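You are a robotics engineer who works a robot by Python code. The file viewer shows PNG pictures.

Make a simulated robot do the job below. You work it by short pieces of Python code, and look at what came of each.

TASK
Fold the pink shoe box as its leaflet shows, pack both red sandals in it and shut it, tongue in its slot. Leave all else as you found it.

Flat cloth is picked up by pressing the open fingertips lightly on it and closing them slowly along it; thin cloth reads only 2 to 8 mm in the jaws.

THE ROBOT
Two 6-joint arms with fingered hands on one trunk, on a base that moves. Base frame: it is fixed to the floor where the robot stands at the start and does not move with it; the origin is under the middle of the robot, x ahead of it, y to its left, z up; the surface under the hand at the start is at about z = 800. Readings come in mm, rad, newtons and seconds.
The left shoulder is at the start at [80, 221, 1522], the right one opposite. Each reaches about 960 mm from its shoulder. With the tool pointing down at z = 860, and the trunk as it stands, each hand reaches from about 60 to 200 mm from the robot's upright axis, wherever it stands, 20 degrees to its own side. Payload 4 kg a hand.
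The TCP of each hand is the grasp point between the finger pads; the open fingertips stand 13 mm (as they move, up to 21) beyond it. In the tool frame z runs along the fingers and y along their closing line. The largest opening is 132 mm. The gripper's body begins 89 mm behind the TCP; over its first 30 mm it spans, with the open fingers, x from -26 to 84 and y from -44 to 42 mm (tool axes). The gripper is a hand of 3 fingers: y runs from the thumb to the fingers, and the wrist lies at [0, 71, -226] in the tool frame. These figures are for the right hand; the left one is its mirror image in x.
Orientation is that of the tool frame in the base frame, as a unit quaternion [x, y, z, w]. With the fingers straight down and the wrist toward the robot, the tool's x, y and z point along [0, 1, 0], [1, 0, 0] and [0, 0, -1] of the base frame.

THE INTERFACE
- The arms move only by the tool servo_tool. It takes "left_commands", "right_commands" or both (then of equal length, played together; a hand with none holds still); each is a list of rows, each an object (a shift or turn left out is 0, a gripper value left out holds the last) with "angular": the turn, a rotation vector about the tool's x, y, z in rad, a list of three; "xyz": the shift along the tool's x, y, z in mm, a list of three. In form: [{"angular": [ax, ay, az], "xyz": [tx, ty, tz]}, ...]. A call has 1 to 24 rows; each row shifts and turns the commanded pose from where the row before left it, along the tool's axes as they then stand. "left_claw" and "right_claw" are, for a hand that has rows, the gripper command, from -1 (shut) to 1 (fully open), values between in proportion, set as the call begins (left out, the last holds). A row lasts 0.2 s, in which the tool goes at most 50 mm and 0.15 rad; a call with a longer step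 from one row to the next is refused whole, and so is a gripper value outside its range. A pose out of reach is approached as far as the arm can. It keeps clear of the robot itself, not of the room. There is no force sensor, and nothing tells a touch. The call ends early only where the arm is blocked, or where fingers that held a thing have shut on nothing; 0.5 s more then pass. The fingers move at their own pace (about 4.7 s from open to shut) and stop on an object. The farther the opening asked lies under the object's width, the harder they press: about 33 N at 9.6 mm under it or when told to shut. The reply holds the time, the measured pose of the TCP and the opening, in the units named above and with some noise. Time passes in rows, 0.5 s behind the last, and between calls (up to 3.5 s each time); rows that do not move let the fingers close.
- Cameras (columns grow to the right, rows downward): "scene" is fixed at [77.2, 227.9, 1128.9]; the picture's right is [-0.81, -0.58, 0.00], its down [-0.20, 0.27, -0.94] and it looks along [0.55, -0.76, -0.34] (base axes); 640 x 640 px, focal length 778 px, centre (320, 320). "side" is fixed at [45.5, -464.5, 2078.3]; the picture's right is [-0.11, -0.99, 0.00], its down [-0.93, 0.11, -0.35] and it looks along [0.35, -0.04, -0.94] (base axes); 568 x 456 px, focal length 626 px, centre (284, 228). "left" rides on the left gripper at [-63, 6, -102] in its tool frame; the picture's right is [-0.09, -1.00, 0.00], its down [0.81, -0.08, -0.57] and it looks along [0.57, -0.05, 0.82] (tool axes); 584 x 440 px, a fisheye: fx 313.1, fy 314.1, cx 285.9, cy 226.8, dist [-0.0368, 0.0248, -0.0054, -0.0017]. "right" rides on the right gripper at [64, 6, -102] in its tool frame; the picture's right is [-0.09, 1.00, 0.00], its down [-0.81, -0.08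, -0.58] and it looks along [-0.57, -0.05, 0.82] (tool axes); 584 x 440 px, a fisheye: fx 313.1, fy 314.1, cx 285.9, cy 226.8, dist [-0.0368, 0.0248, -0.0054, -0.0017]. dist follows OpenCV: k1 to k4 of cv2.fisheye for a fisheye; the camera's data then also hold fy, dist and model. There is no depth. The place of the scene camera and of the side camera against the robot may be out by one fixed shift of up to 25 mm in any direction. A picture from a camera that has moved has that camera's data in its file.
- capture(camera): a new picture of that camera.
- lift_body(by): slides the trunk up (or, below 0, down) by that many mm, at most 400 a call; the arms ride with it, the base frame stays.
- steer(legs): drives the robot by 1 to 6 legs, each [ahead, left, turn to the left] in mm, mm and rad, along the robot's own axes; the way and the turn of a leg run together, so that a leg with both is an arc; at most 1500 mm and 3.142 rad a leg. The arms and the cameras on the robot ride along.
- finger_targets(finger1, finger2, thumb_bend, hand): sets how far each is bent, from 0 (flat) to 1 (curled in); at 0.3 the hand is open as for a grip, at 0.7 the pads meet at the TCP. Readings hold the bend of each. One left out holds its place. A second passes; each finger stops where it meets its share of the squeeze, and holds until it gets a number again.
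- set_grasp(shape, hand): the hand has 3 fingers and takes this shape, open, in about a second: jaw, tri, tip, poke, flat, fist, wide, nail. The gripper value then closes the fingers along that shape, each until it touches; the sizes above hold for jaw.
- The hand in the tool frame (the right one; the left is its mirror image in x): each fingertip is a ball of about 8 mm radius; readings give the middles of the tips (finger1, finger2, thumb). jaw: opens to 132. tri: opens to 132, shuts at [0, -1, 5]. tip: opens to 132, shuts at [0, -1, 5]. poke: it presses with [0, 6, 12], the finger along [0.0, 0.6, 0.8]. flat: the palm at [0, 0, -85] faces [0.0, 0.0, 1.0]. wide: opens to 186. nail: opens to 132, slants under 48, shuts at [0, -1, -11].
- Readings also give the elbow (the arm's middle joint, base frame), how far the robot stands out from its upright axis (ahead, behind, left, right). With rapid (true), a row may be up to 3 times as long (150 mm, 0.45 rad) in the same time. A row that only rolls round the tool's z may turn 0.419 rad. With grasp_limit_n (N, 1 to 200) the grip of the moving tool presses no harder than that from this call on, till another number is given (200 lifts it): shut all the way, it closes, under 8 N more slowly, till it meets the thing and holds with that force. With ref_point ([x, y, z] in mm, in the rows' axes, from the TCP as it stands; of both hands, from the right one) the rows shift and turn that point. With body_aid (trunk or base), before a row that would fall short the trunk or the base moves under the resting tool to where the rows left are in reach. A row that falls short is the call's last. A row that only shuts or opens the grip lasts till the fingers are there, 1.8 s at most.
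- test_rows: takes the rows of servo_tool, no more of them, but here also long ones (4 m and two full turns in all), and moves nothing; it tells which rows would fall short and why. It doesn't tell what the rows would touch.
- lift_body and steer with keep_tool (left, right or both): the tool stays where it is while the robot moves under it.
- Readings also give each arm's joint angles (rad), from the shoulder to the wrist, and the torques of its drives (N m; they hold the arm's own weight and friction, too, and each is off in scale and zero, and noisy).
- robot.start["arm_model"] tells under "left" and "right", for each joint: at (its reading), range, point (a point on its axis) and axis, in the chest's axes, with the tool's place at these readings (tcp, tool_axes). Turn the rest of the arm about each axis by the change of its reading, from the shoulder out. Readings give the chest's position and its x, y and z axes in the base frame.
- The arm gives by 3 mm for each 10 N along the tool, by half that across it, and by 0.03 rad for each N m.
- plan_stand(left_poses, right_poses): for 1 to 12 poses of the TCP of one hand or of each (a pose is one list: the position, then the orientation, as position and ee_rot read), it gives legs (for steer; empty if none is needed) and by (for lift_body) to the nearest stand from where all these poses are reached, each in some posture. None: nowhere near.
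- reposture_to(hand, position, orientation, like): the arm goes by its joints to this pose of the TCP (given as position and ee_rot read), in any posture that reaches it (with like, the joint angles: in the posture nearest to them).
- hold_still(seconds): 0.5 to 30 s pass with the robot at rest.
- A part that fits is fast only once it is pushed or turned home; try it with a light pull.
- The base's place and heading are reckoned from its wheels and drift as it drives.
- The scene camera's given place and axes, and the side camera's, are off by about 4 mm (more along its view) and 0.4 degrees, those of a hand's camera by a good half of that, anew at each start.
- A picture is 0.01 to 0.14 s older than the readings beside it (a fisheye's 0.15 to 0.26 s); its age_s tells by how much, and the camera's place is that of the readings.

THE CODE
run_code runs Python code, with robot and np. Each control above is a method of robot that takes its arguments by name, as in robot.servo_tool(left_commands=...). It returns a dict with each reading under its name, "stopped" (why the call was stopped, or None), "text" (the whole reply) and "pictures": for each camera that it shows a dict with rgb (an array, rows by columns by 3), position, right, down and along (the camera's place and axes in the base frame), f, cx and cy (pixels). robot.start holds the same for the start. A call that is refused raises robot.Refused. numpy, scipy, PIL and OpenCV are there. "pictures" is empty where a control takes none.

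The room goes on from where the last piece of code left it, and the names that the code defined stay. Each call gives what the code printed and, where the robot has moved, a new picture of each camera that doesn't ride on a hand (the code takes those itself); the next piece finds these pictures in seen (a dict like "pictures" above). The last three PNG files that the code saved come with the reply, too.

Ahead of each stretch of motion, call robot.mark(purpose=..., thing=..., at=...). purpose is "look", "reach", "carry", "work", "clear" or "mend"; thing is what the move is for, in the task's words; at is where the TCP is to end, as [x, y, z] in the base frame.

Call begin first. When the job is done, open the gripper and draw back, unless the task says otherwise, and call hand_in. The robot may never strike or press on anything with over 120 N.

Request:
begin()

```text
The code runs in /workdir/runs/start0.
time: 0.0
left_position: [534.5, -77.6, 897.4]
left_ee_rot: [0.707, 0.708, 0.0, -0.001]
left_grip_width: 131.7
left_shape: jaw
left_bend: [0.3, 0.3, 0.3]
left_fingertips: [[-12.1, 73.9, 5.1], [12.1, 74.0, 4.6], [-0.4, -74.7, 4.3]]
left_joint angles: [-0.517, 0.829, 0.0, 0.33, 0.33, -1.775, 0.482]
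left_joint torques: [0.57, 26.83, -0.5, 6.58, 0.24, -0.28, 0.1]
left_elbow: [340.5, 68.0, 1296.4]
right_position: [444.6, -543.3, 897.4]
right_ee_rot: [0.707, 0.707, 0.001, 0.0]
right_grip_width: 131.8
right_shape: jaw
right_bend: [0.3, 0.3, 0.3]
right_fingertips: [[11.7, 74.5, 4.6], [-12.4, 74.2, 5.5], [-0.2, -75.1, 4.0]]
right_joint angles: [0.637, 0.466, 0.0, 0.988, -0.435, -2.005, -0.71]
right_joint torques: [-0.11, 15.39, -0.39, 6.52, -0.28, -0.31, 0.11]
right_elbow: [244.3, -342.6, 1207.3]
trunk travel left (down, up): [-774.0, 66.0]
robot x, y, heading: [-1.9, 2.9, 0.001]
stands out: [670.0, 290.0, 316.0, 598.0]
chest position: [3.3, -3.3, 1521.6]
chest axes: [[1.0, 0.0, -0.0029], [0.0, 1.0, 0.0017], [0.0029, -0.0017, 1.0]]
at 0 s; pictures: scene, side
```

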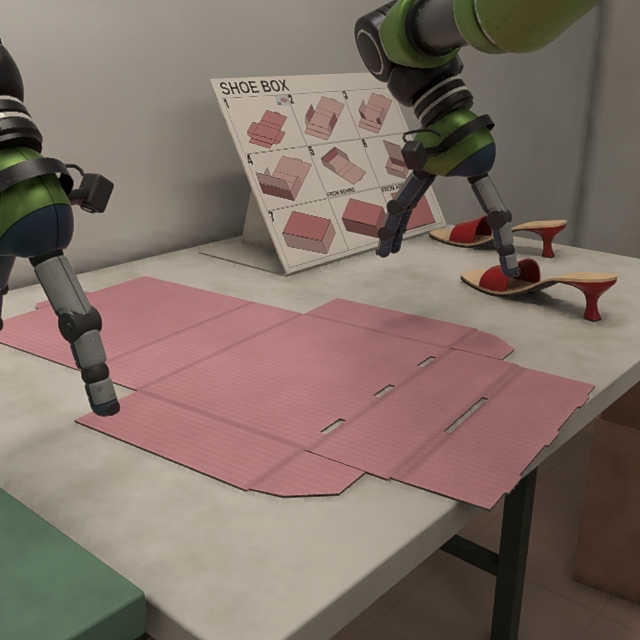

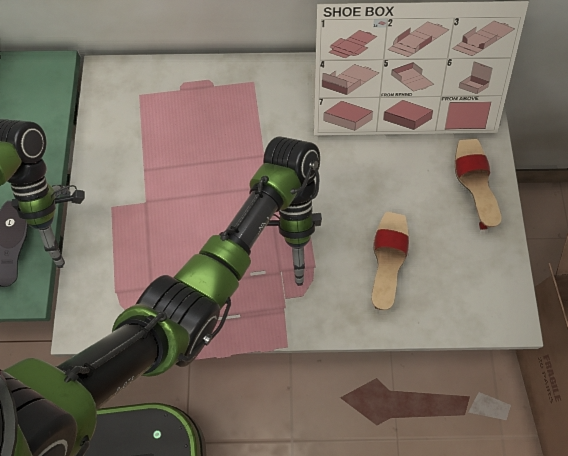

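```python
from PIL import Image
import cv2, json
print(robot.start.keys())
P=robot.start['pictures']
for k,v in P.items():
    print(k,{a:(b if a!='rgb' else b.shape) for a,b in v.items()})
def save(p,name,box=None,s=1):
    im=Image.fromarray(p['rgb'] if isinstance(p,dict) else p)
    if box: im=im.crop(box)
    if s!=1: im=im.resize((int(im.width*s),int(im.height*s)),Image.LANCZOS)
    im.save(name)
save(P['side'],'a.png',(305,0,540,145),6)
save(P['scene'],'b.png',(200,60,460,290),5)
L=robot.capture(camera='left')['pictures']['left']; R=robot.capture(camera='right')['pictures']['right']
save(np.hstack([L['rgb'],R['rgb']]),'c.png',None,1.5)
print(robot.start['arm_model'])
print({a:(b if a!='rgb' else b.shape) for a,b in L.items()})
```

```text
dict_keys(['stopped', 'text', 'time', 'left_position', 'left_ee_rot', 'left_grip_width', 'left_shape', 'left_bend', 'left_fingertips', 'left_joint angles', 'left_joint torques', 'left_elbow', 'right_position', 'right_ee_rot', 'right_grip_width', 'right_shape', 'right_bend', 'right_fingertips', 'right_joint angles', 'right_joint torques', 'right_elbow', 'trunk travel left (down, up)', 'robot x, y, heading', 'stands out', 'chest position', 'chest axes', 'pictures', 'arm_model'])
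scene {'position': array([  77.2,  227.9, 1128.9]), 'right': array([-0.8119, -0.5838,  0.    ]), 'down': array([-0.1974,  0.2746, -0.9411]), 'along': array([ 0.5494, -0.7641, -0.3382]), 'f': 777.8, 'cx': 320.0, 'cy': 320.0, 'age_s': 0.058, 'rgb': (640, 640, 3)}
right {'position': array([ 450.9, -480. ,  999.8]), 'right': array([ 9.958e-01, -9.210e-02, -3.000e-04]), 'down': array([-0.0751, -0.8146,  0.5752]), 'along': array([-0.0533, -0.5727, -0.8181]), 'f': 313.1, 'cx': 285.9, 'cy': 226.8, 'fy': 314.1, 'dist': array([-0.0368,  0.0248, -0.0054, -0.0017]), 'model': 'fisheye', 'age_s': 0.23, 'rgb': (440, 584, 3)}
left {'position': array([ 539.9, -141.7,  998. ]), 'right': array([-0.9958, -0.0918,  0.0018]), 'down': array([-0.074 ,  0.8135,  0.5767]), 'along': array([-0.0544,  0.5742, -0.8169]), 'f': 313.1, 'cx': 285.9, 'cy': 226.8, 'fy': 314.1, 'dist': array([-0.0368,  0.0248, -0.0054, -0.0017]), 'model': 'fisheye', 'age_s': 0.196, 'rgb': (440, 584, 3)}
side {'position': array([  45.5, -464.5, 2078.3]), 'right': array([-0.1142, -0.9935,  0.    ]), 'down': array([-0.9292,  0.1068, -0.3537]), 'along': array([ 0.3514, -0.0404, -0.9354]), 'f': 626.4, 'cx': 284.0, 'cy': 228.0, 'age_s': 0.044, 'rgb': (456, 568, 3)}
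{'left': {'at': [-0.51732, 0.82868, 0.0, 0.33004, 0.33022, -1.7757, 0.48101], 'range': [[-1.8675, 1.8675], [-1.15192, 2.16421], [0.0, 0.0], [0.03491, 2.56563], [-2.86234, 2.86234], [-2.00713, 2.00713], [-3.00197, 3.00197]], 'point': [[75.2, 223.6, 103.6], [75.5, 223.4, 0.0], [147.8, 182.3, -75.8], [338.7, 73.7, -224.5], [412.8, 31.5, -302.8], [598.3, -74.1, -395.2], [553.6, -74.2, -449.0]], 'axis': [[-0.0029, 0.0017, 1.0], [-0.4946, -0.8691, 0.0], [0.0, 0.0, 0.0], [-0.4946, -0.8691, 0.0], [-0.7975, 0.4539, 0.3974], [-0.3559, -0.8859, 0.2977], [0.6392, 0.0016, 0.769]], 'slides': [False, False, False, False, False, False, False], 'tcp': [528.7, -74.6, -621.1], 'tool_axes': [[0.0001, 1.0, -0.0022], [1.0, -0.0001, 0.0047], [0.0047, -0.0022, -1.0]]}, 'right': {'at': [0.63757, 0.4653, 0.0, 0.98733, -0.43476, -2.00521, -0.70948], 'range': [[-1.8675, 1.8675], [-1.15192, 2.16421], [0.0, 0.0], [0.03491, 2.56563], [-2.86234, 2.86234], [-2.00713, 2.00713], [-3.00197, 3.00197]], 'point': [[75.2, -218.0, 104.3], [75.5, -218.2, 0.7], [116.4, -248.4, -99.6], [238.9, -339.1, -316.7], [322.7, -401.2, -366.9], [508.4, -538.8, -393.6], [463.7, -538.9, -447.4]], 'axis': [[0.0029, -0.0017, -1.0], [-0.5953, -0.8035, -0.0004], [0.0, 0.0, 0.0], [-0.5953, -0.8035, -0.0004], [0.7982, -0.5914, -0.1145], [-0.5012, -0.7576, 0.4181], [-0.639, -0.0018, -0.7692]], 'slides': [False, False, False, False, False, False, False], 'tcp': [438.8, -539.3, -619.5], 'tool_axes': [[0.0002, 1.0, -0.0025], [1.0, -0.0002, 0.0049], [0.0049, -0.0025, -1.0]]}}
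{'position': array([ 539.9, -141.7,  998. ]), 'right': array([-0.9958, -0.0918,  0.0018]), 'down': array([-0.074 ,  0.8135,  0.5767]), 'along': array([-0.0544,  0.5742, -0.8169]), 'f': 313.1, 'cx': 285.9, 'cy': 226.8, 'fy': 314.1, 'dist': array([-0.0368,  0.0248, -0.0054, -0.0017]), 'model': 'fisheye', 'age_s': 0.196, 'rgb': (440, 584, 3)}
at 0 s; pictures: a.png, b.png, c.png
```

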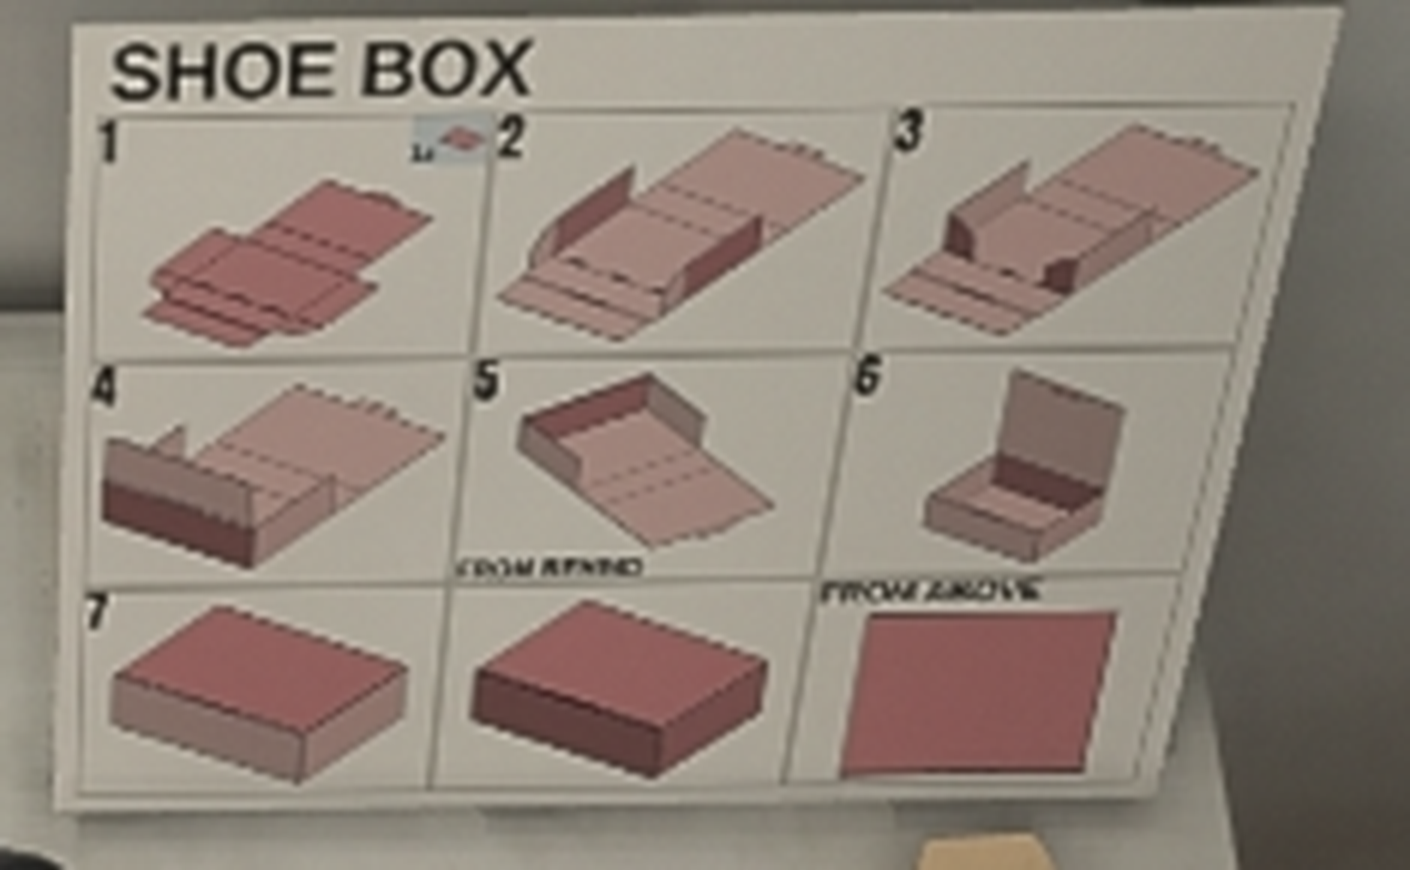

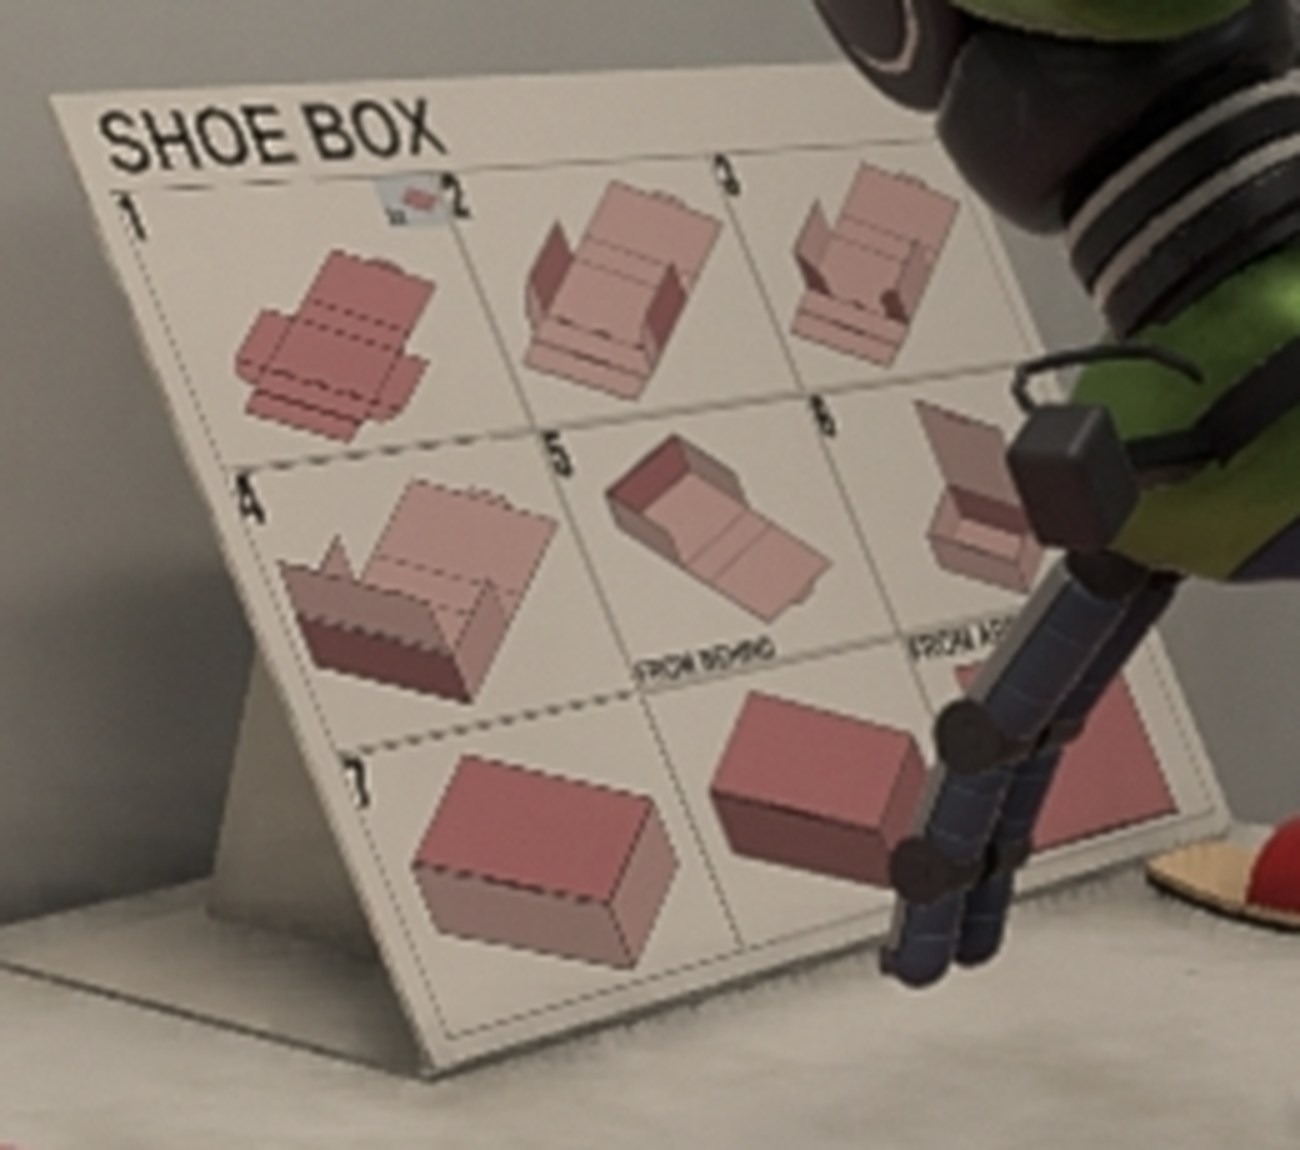

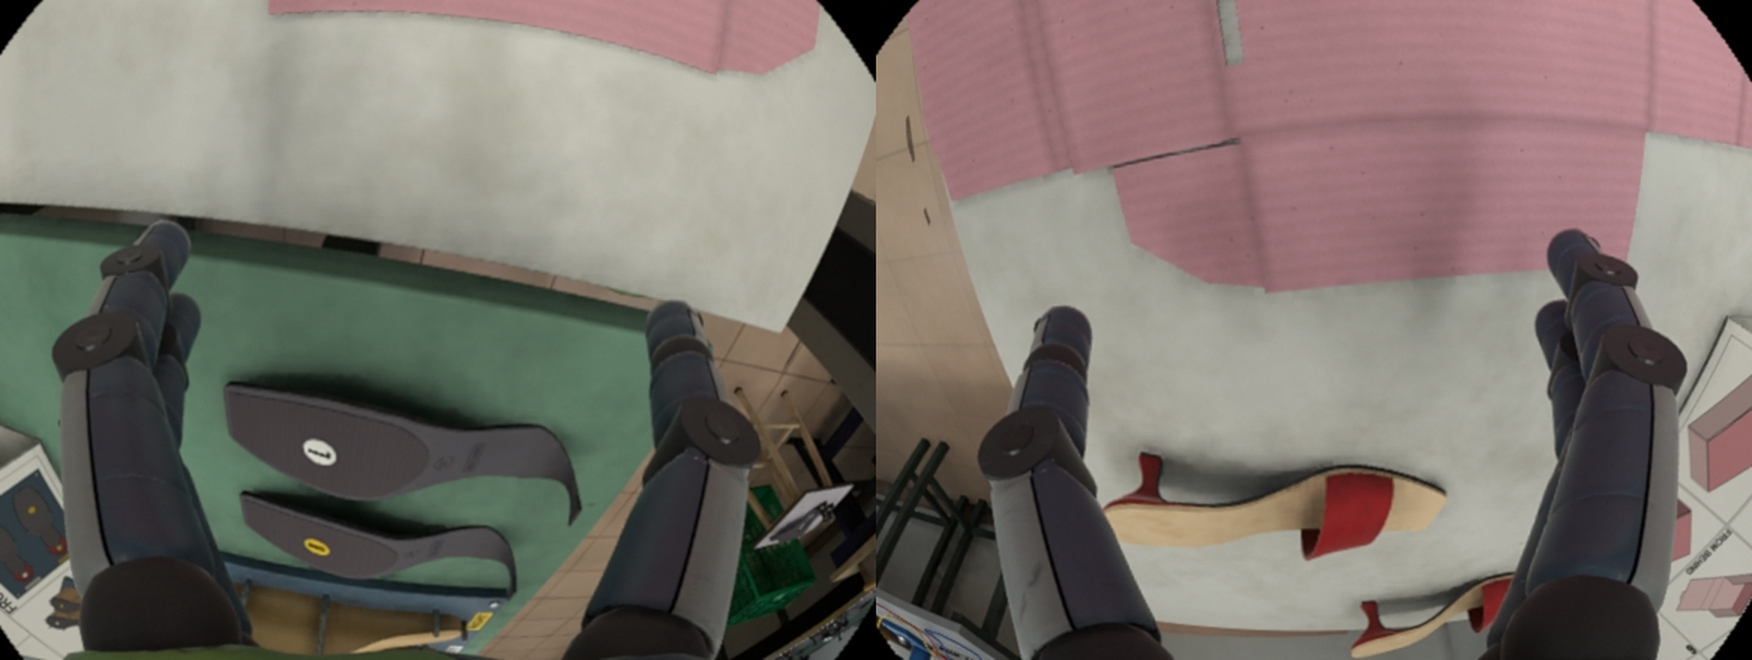

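```python
from scipy.spatial.transform import Rotation as Rot
from PIL import ImageDraw
def proj(c,X):
    X=np.asarray(X,float); d=X-np.array(c['position'])
    x=d@np.array(c['right']); y=d@np.array(c['down']); z=d@np.array(c['along'])
    if c.get('model')=='fisheye':
        r=np.hypot(x,y); th=np.arctan2(r,z); k=c['dist']
        td=th*(1+k[0]*th**2+k[1]*th**4+k[2]*th**6+k[3]*th**8)
        td=np.where(th>1.3,10,td)
        s=td/np.maximum(r,1e-9)
        return np.stack([c['cx']+c['f']*x*s,c['cy']+c['fy']*y*s],-1)
    z=np.where(z<1,1e-3,z)
    return np.stack([c['cx']+c['f']*x/z,c['cy']+c['f']*y/z],-1)
def ray(c,u,v):
    if c.get('model')=='fisheye':
        a=(u-c['cx'])/c['f']; b=(v-c['cy'])/c['fy']; td=np.hypot(a,b); th=td; k=c['dist']
        for i in range(30): th=td/(1+k[0]*th**2+k[1]*th**4+k[2]*th**6+k[3]*th**8)
        d=np.array([a/td*np.sin(th),b/td*np.sin(th),np.cos(th)])
    else: d=np.array([(u-c['cx'])/c['f'],(v-c['cy'])/c['f'],1])
    d=d[0]*np.array(c['right'])+d[1]*np.array(c['down'])+d[2]*np.array(c['along'])
    return d/np.linalg.norm(d)
def onz(c,u,v,z=800):
    d=ray(c,u,v); p=np.array(c['position']); return p+d*(z-p[2])/d[2]
def tri(*obs):
    A=np.zeros((3,3));b=np.zeros(3)
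    for c,u,v in obs:
        d=ray(c,u,v);M=np.eye(3)-np.outer(d,d);A+=M;b+=M@c['position']
    X=np.linalg.solve(A,b)
    return X.round(1),[np.round(proj(c,X)-[u,v],1) for c,u,v in obs]
def ortho(c,name=None,z=802,xr=(150,950),yr=(-700,-50),s=1.6,grid=50):
    xs=np.arange(xr[1],xr[0],-1/s); ys=np.arange(yr[1],yr[0],-1/s)
    X,Y=np.meshgrid(xs,ys,indexing='ij')
    uv=proj(c,np.stack([X,Y,np.full_like(X,z)],-1)).astype(np.float32)
    im=Image.fromarray(cv2.remap(c['rgb'],uv[...,0],uv[...,1],cv2.INTER_CUBIC))
    d=ImageDraw.Draw(im,'RGBA')
    if grid:
        for x in range(int(np.ceil(xr[0]/grid))*grid,xr[1],grid):
            d.line([(0,(xr[1]-x)*s),(im.width,(xr[1]-x)*s)],fill=(0,0,255,50)); d.text((2,(xr[1]-x)*s),str(x),fill=(255,255,0))
        for y in range(int(np.ceil(yr[0]/grid))*grid,yr[1],grid):
            d.line([((yr[1]-y)*s,0),((yr[1]-y)*s,im.height)],fill=(0,0,255,50)); d.text(((yr[1]-y)*s,2),str(y),fill=(255,255,0))
    if name: im.save(name)
    return np.array(im)
def cap(cam,n=1):
    ps=[robot.capture(camera=cam)['pictures'][cam] for i in range(n)]
    p=dict(ps[-1]); p['rgb']=np.mean([q['rgb'] for q in ps],0).round().astype(np.uint8)
    for k in ['position','right','down','along']: p[k]=np.mean([q[k] for q in ps],0)
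    return p
S0=P['scene'];D0=P['side'];L0=L;R0=R
ortho(S0,'a.png');ortho(D0,'b.png',yr=(-1150,-50),xr=(100,1000),s=1.4);ortho(R0,'c.png',yr=(-900,-250))
```

```text
at 0 s; pictures: a.png, b.png, c.png
```

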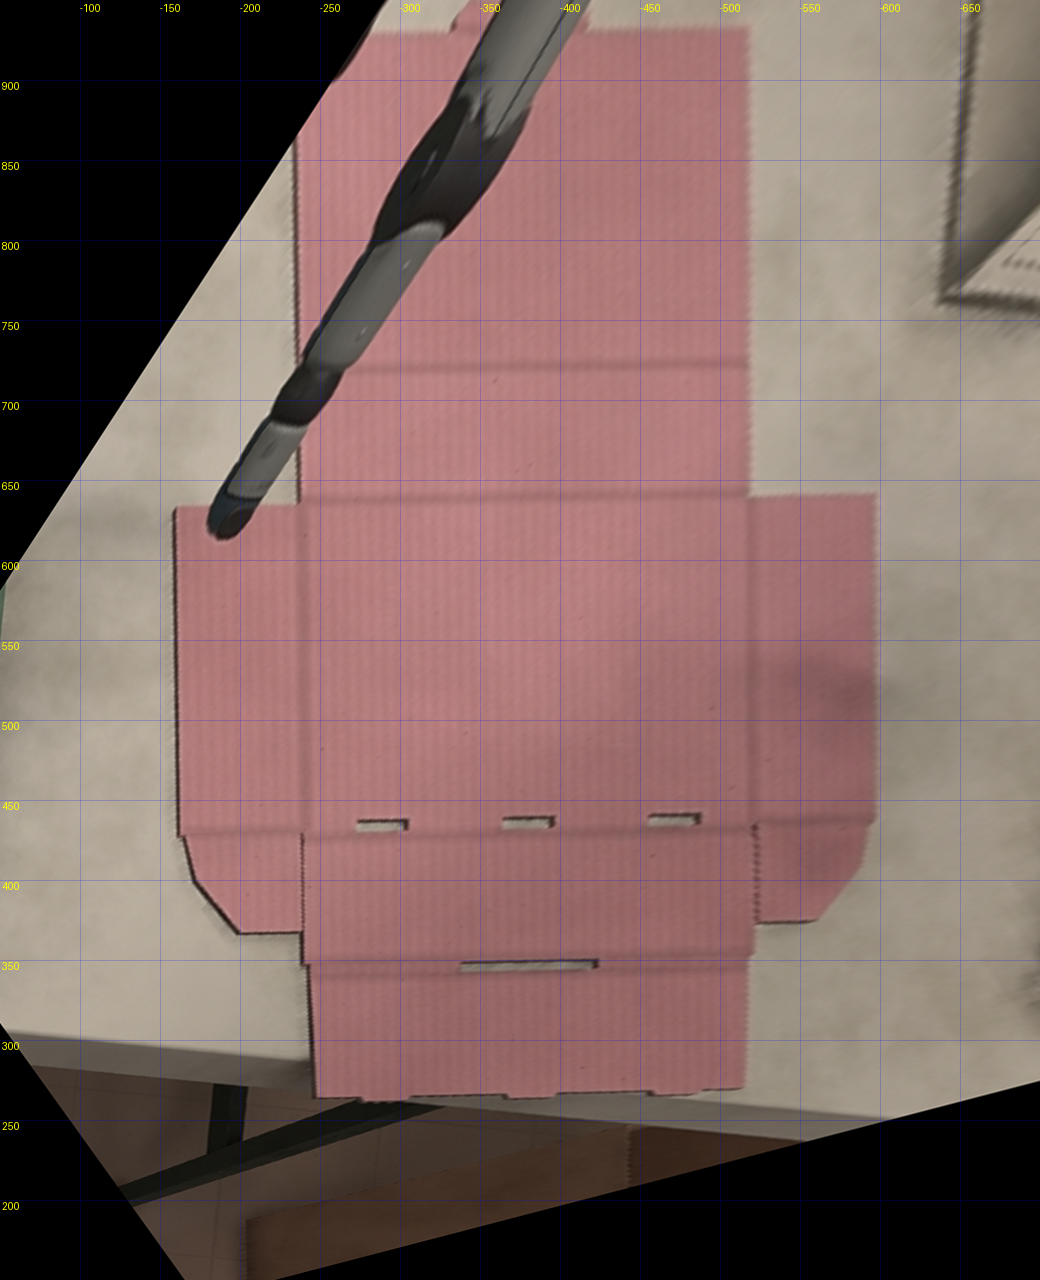

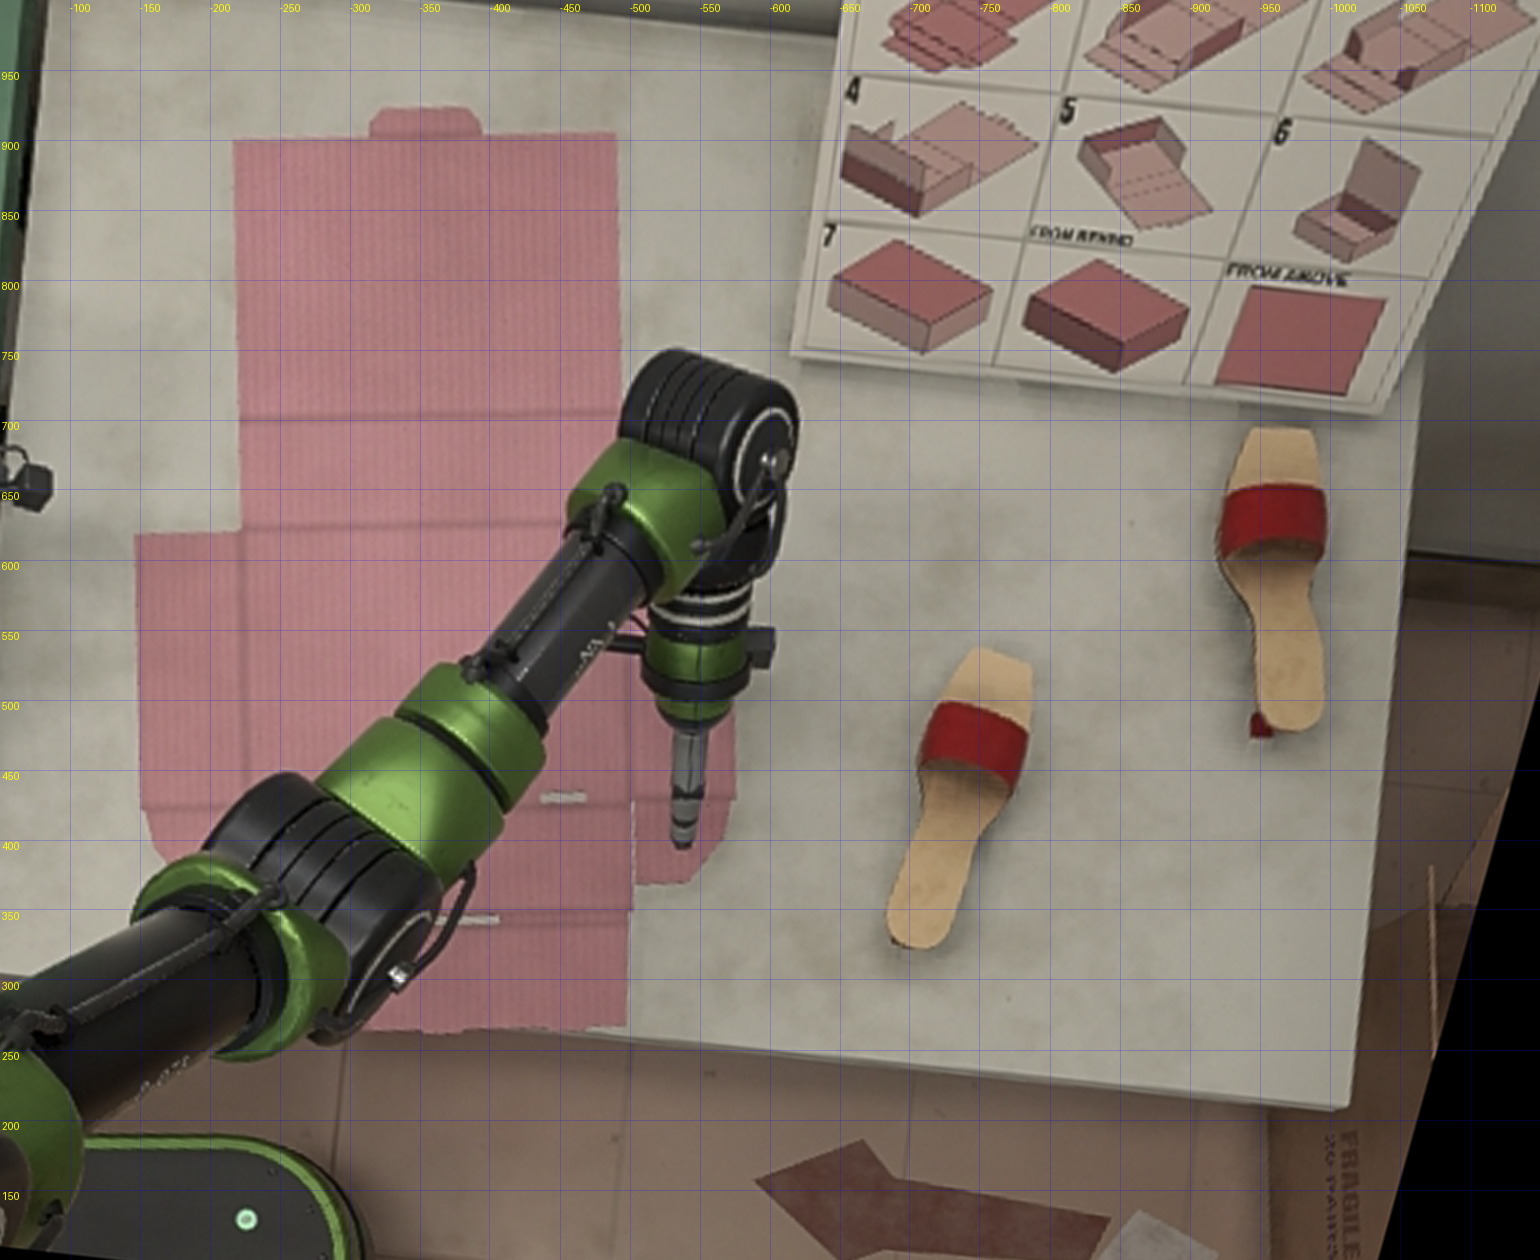

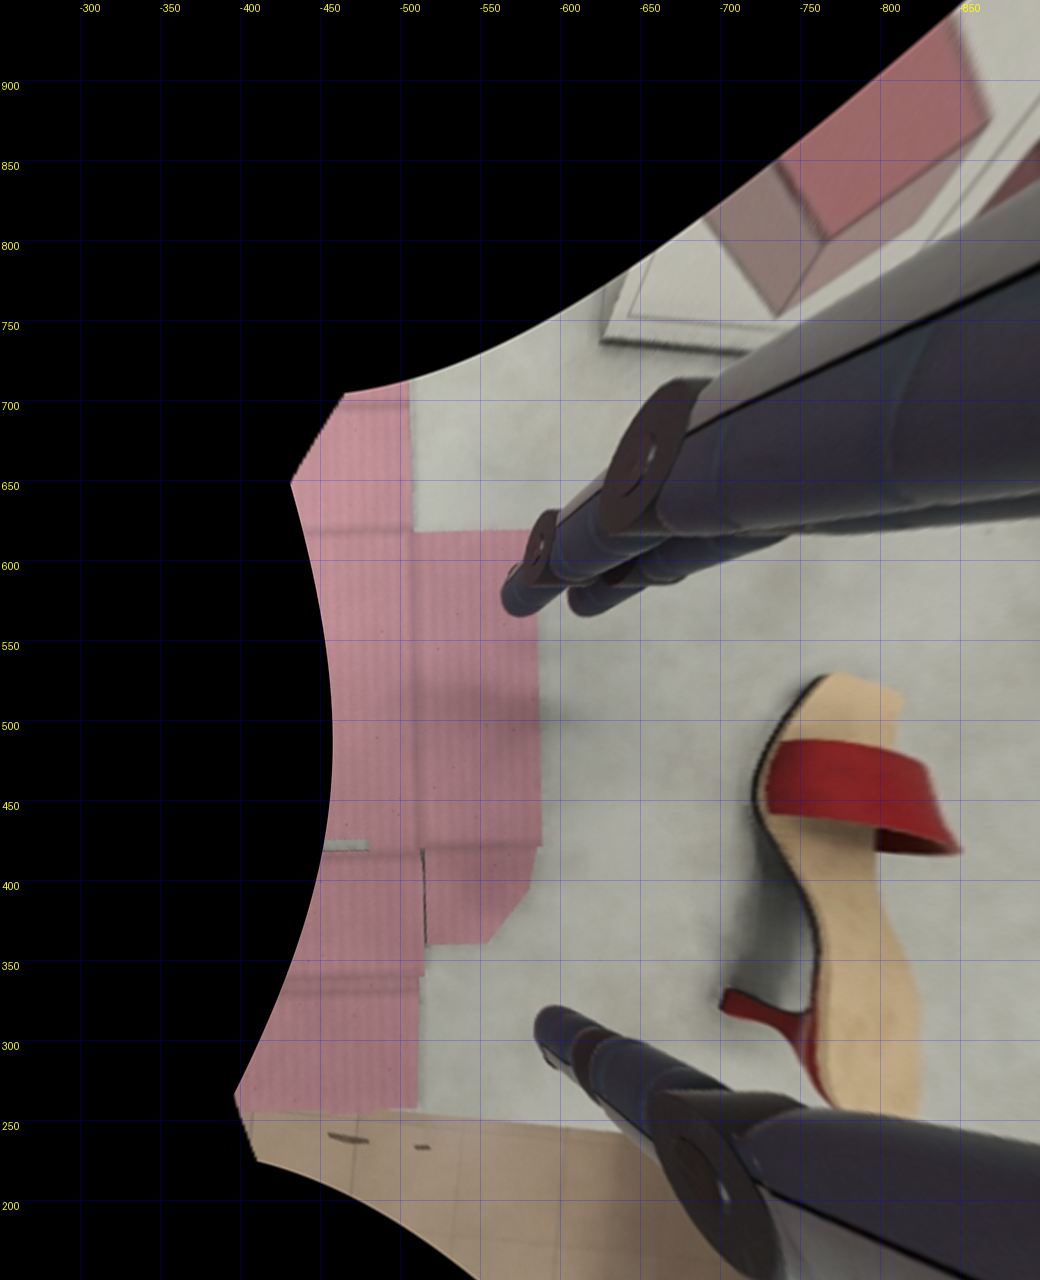

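```python
S0=cap('scene',6);D0=cap('side',6);L0=cap('left',4);R0=cap('right',4)
st=robot.start
def pose(r,h): return np.array(r[h+'_position']),Rot.from_quat(r[h+'_ee_rot'])
def tips(r,h):
    p,q=pose(r,h); return p+q.apply(np.array(r[h+'_fingertips']))
def crops(items,name,w=25,s=8,cols=4):
    ims=[]
    for c,X in items:
        X=np.array(X,float)
        uv=proj(c,X) if len(X)==3 else X
        u,v=int(round(uv[0])),int(round(uv[1]))
        im=Image.fromarray(c['rgb']).crop((u-w,v-w,u+w,v+w)).resize((2*w*s,2*w*s),Image.BICUBIC)
        im=Image.fromarray((255*(np.array(im)/255.)**0.7).astype(np.uint8))
        d=ImageDraw.Draw(im); a=(uv[0]-u+w+.5)*s;b=(uv[1]-v+w+.5)*s
        d.line([a-5,b,a+5,b],fill='lime');d.line([a,b-5,a,b+5],fill='lime'); d.text((2,2),f'{u-w},{v-w} -> {uv.round(1)}',fill='yellow')
        ims.append(im)
    W=2*w*s; out=Image.new('RGB',(W*cols,W*((len(ims)-1)//cols+1)))
    for i,im in enumerate(ims): out.paste(im,(W*(i%cols),W*(i//cols)))
    out.save(name)
tl=tips(st,'left');tr=tips(st,'right')
crops([(S0,tl[2]),(S0,tr[2]),(S0,tr[0]),(S0,tr[1]),(D0,tl[2]),(D0,tr[2]),(L0,tl[0]),(L0,tl[2]),(R0,tr[0]),(R0,tr[2])],'a.png')
save(S0,'b.png',None,2.2)
print(robot.capture(camera='side')['text'])
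```

```text
taken
at 0 s; pictures: a.png, b.png
```

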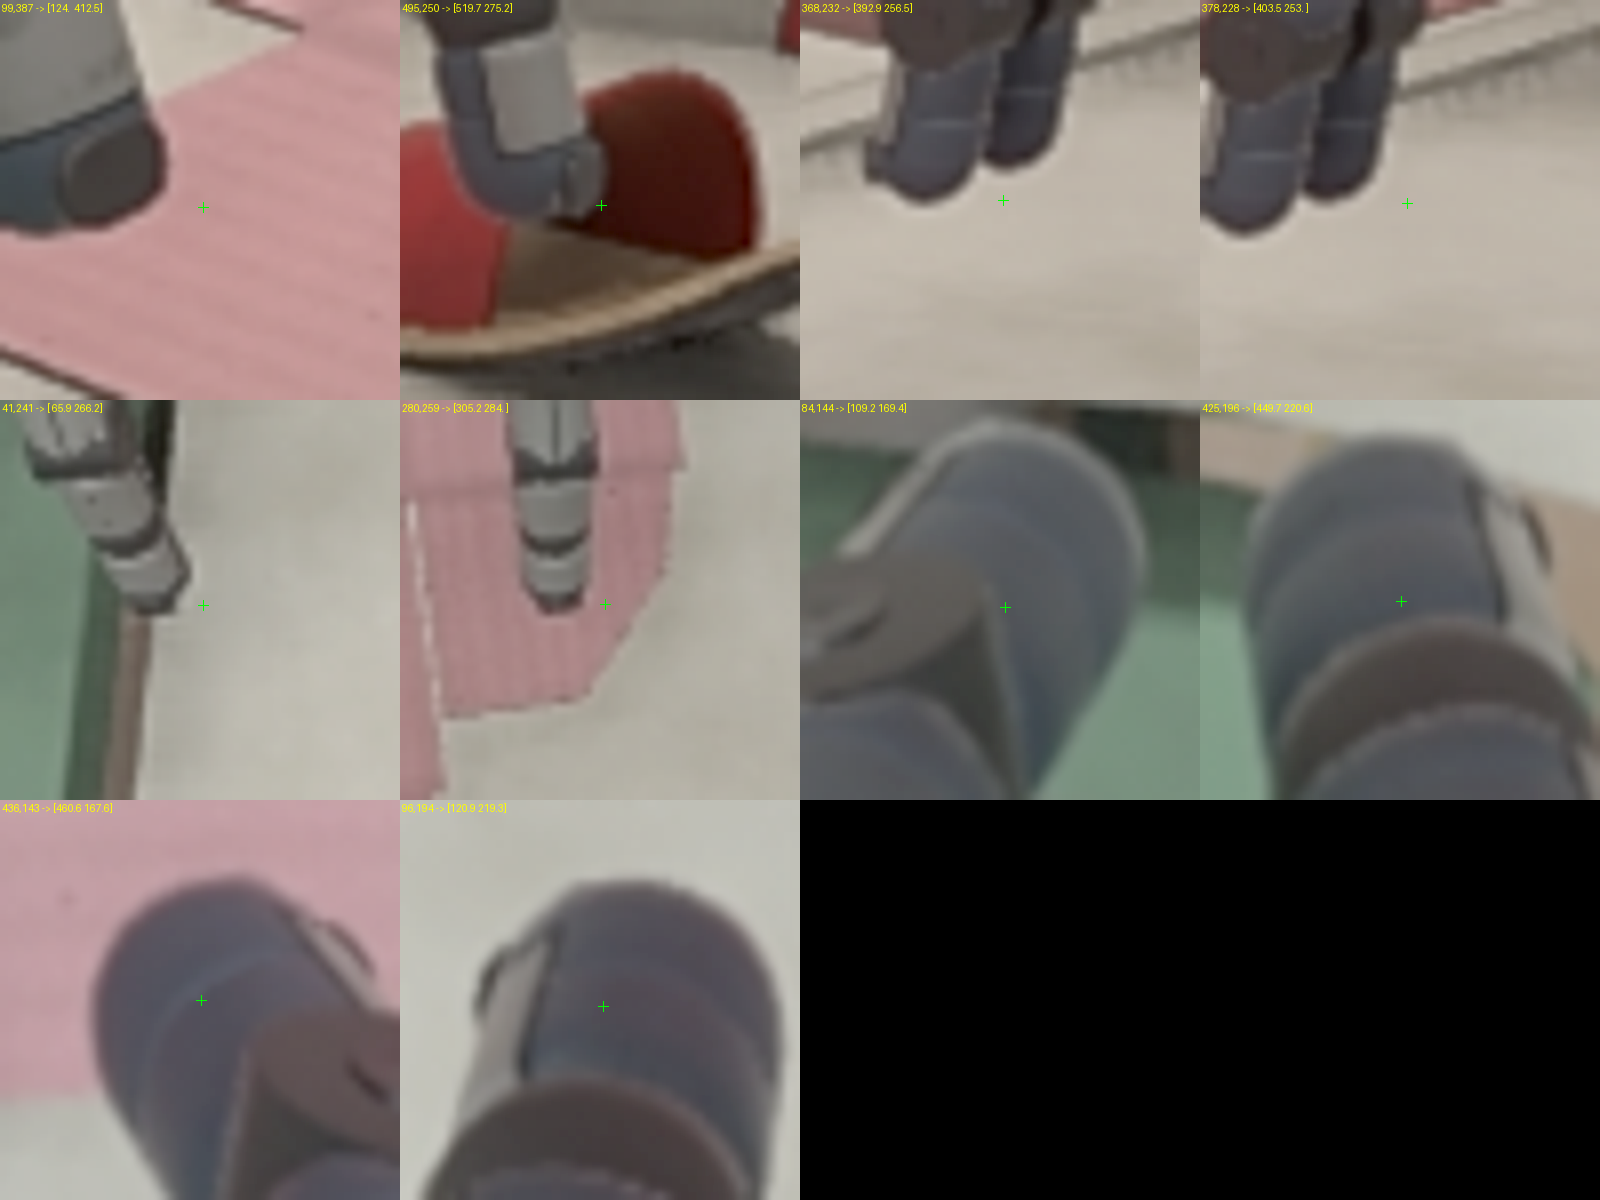

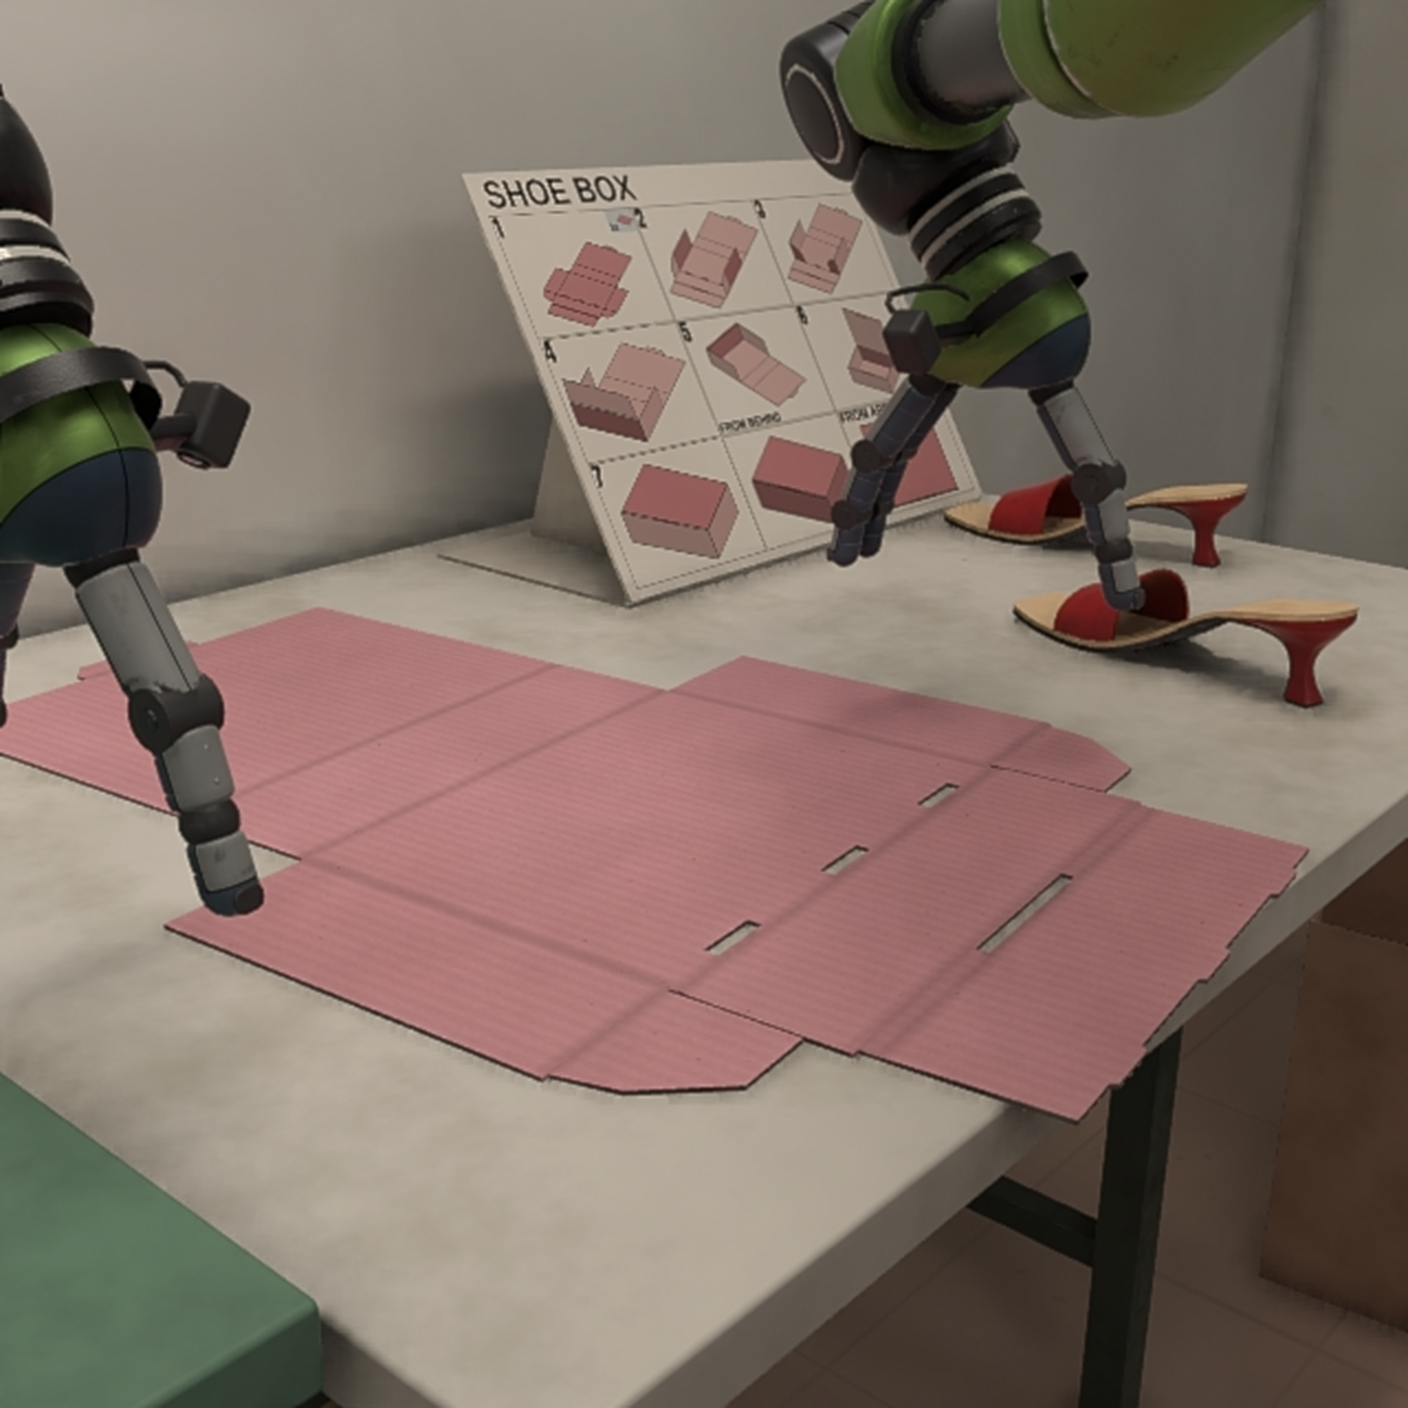

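```python
from scipy.optimize import least_squares
def o2i(c,px,py,x0,y0,s,z=802): return proj(c,[x0-py/s,y0-px/s,z])
obs=[]
for n,p in dict(rbo=(877,493),rbi=(750,495),rfo=(876,821),rc2=(815,921),rei=(756,923),lbo=(176,507),lbi=(301,503),lfo=(180,835),lc1=(196,880),lc2=(240,931),lidr=(749,28),fr=(744,1088),fl=(316,1097)).items(): obs.append(('scene',n,o2i(P['scene'],*p,950,-50,1.6)))
for n,p in dict(lbo=(135,535),lbi=(241,531),lfo=(141,808),rfo=(737,799),rc2=(688,883),rei=(635,884),lidr=(616,132),lidl=(234,140),fr=(626,1025)).items(): obs.append(('side',n,o2i(P['side'],*p,1000,-50,1.4)))
for n,p in dict(rbi=(415,532),rfo=(542,846),rc2=(487,943),rei=(427,945),fr=(417,1107)).items(): obs.append(('right',n,o2i(R,*p,950,-250,1.6)))
for n,p in dict(lbo=(269,13),lfo=(716,73),lc1=(765,73),lc2=(815,48)).items(): obs.append(('left',n,np.array(p)/1.5-.2))
known=[('scene',tl[2],(103.8,404)),('scene',tr[2],(509.5,270.1)),('scene',tr[0],(383,250.3)),('scene',tr[1],(393.5,246.1)),('side',tl[2],(59.5,263.4)),('side',tr[2],(298.9,281.3)),
('left',tl[0],(109.1,164.5)),('left',tl[2],(449.1,218.6)),('right',tr[0],(464.5,170)),('right',tr[2],(124.5,222.5))]
C0=dict(scene=S0,side=D0,left=L0,right=R0); cn=list(C0); names=sorted({o[1] for o in obs})
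def adj(c,d):
    c=dict(c); M=np.array([c['right'],c['down'],c['along']]).T
    c['position']=c['position']+M@d[:3]; M=M@Rot.from_rotvec(d[3:]).as_matrix()
    c['right'],c['down'],c['along']=M.T; return c
def res(x):
    D=x[:24].reshape(4,6); sh=x[24:27]; z=x[27]; XY=x[28:].reshape(-1,2)
    C={k:adj(C0[k],D[i]) for i,k in enumerate(cn)}; r=[]
    for k,n,uv in obs: r+=list((proj(C[k],[*XY[names.index(n)],z])-uv)/0.6)
    for k,X,uv in known: r+=list((proj(C[k],X)-uv)/(0.8 if k in('scene','side') else 2))
    for i,k in enumerate(cn):
        if i<2: r+=list((C[k]['position']-C0[k]['position']-sh)/3.5)+list(D[i,3:]/0.006)
        else: r+=list(D[i,:3]/1.7)+list(D[i,3:]/0.0035)
    r+=list(sh/15)
    return np.array(r)
x0=np.r_[np.zeros(27),802,np.array([onz(C0[[o for o in obs if o[1]==n][0][0]],*[o for o in obs if o[1]==n][0][2])[:2] for n in names]).ravel()]
sol=least_squares(res,x0,x_scale='jac'); x=sol.x
np.set_printoptions(suppress=True,precision=3,linewidth=160)
print(sol.cost,x[:24].reshape(4,6),x[24:28]); print(dict(zip(names,x[28:].reshape(-1,2).round(1).tolist())))
print(np.sqrt(np.diag(np.linalg.inv(sol.jac.T@sol.jac)))[24:32])
CAL={k:x[:24].reshape(4,6)[i] for i,k in enumerate(cn)}
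def cc(cam,n=3): return adj(cap(cam,n),CAL[cam])
S1=adj(S0,CAL['scene']);D1=adj(D0,CAL['side']);R1=adj(R0,CAL['right']);L1=adj(L0,CAL['left'])
ortho(S1,'a.png',z=x[27]); save(S0,'b.png',(420,200,630,330),7); save(R0,'c.png',(130,270,450,440),4.5)
```

```text
12.875703025812202 [[ 8.588  4.301  7.491 -0.003  0.005 -0.006]
 [11.269  2.948  1.063 -0.004  0.001  0.   ]
 [-0.21   1.057 -0.806  0.001  0.001 -0.005]
 [-1.685 -1.033 -0.547  0.001 -0.     0.001]] [ -3.582  -9.968  -4.195 802.766]
{'fl': [252.7, -246.7], 'fr': [257.9, -508.6], 'lbi': [610.2, -234.3], 'lbo': [607.1, -158.3], 'lc1': [383.8, -172.3], 'lc2': [352.9, -199.0], 'lfo': [411.9, -162.5], 'lidl': [887.5, -229.8], 'lidr': [892.5, -501.8], 'rbi': [615.5, -507.8], 'rbo': [616.6, -584.3], 'rc2': [359.6, -552.2], 'rei': [358.3, -515.0], 'rfo': [419.7, -586.7]}
[3.62  3.19  3.032 0.561 0.901 1.118 0.748 0.891]
at 0 s; pictures: a.png, b.png, c.png
```

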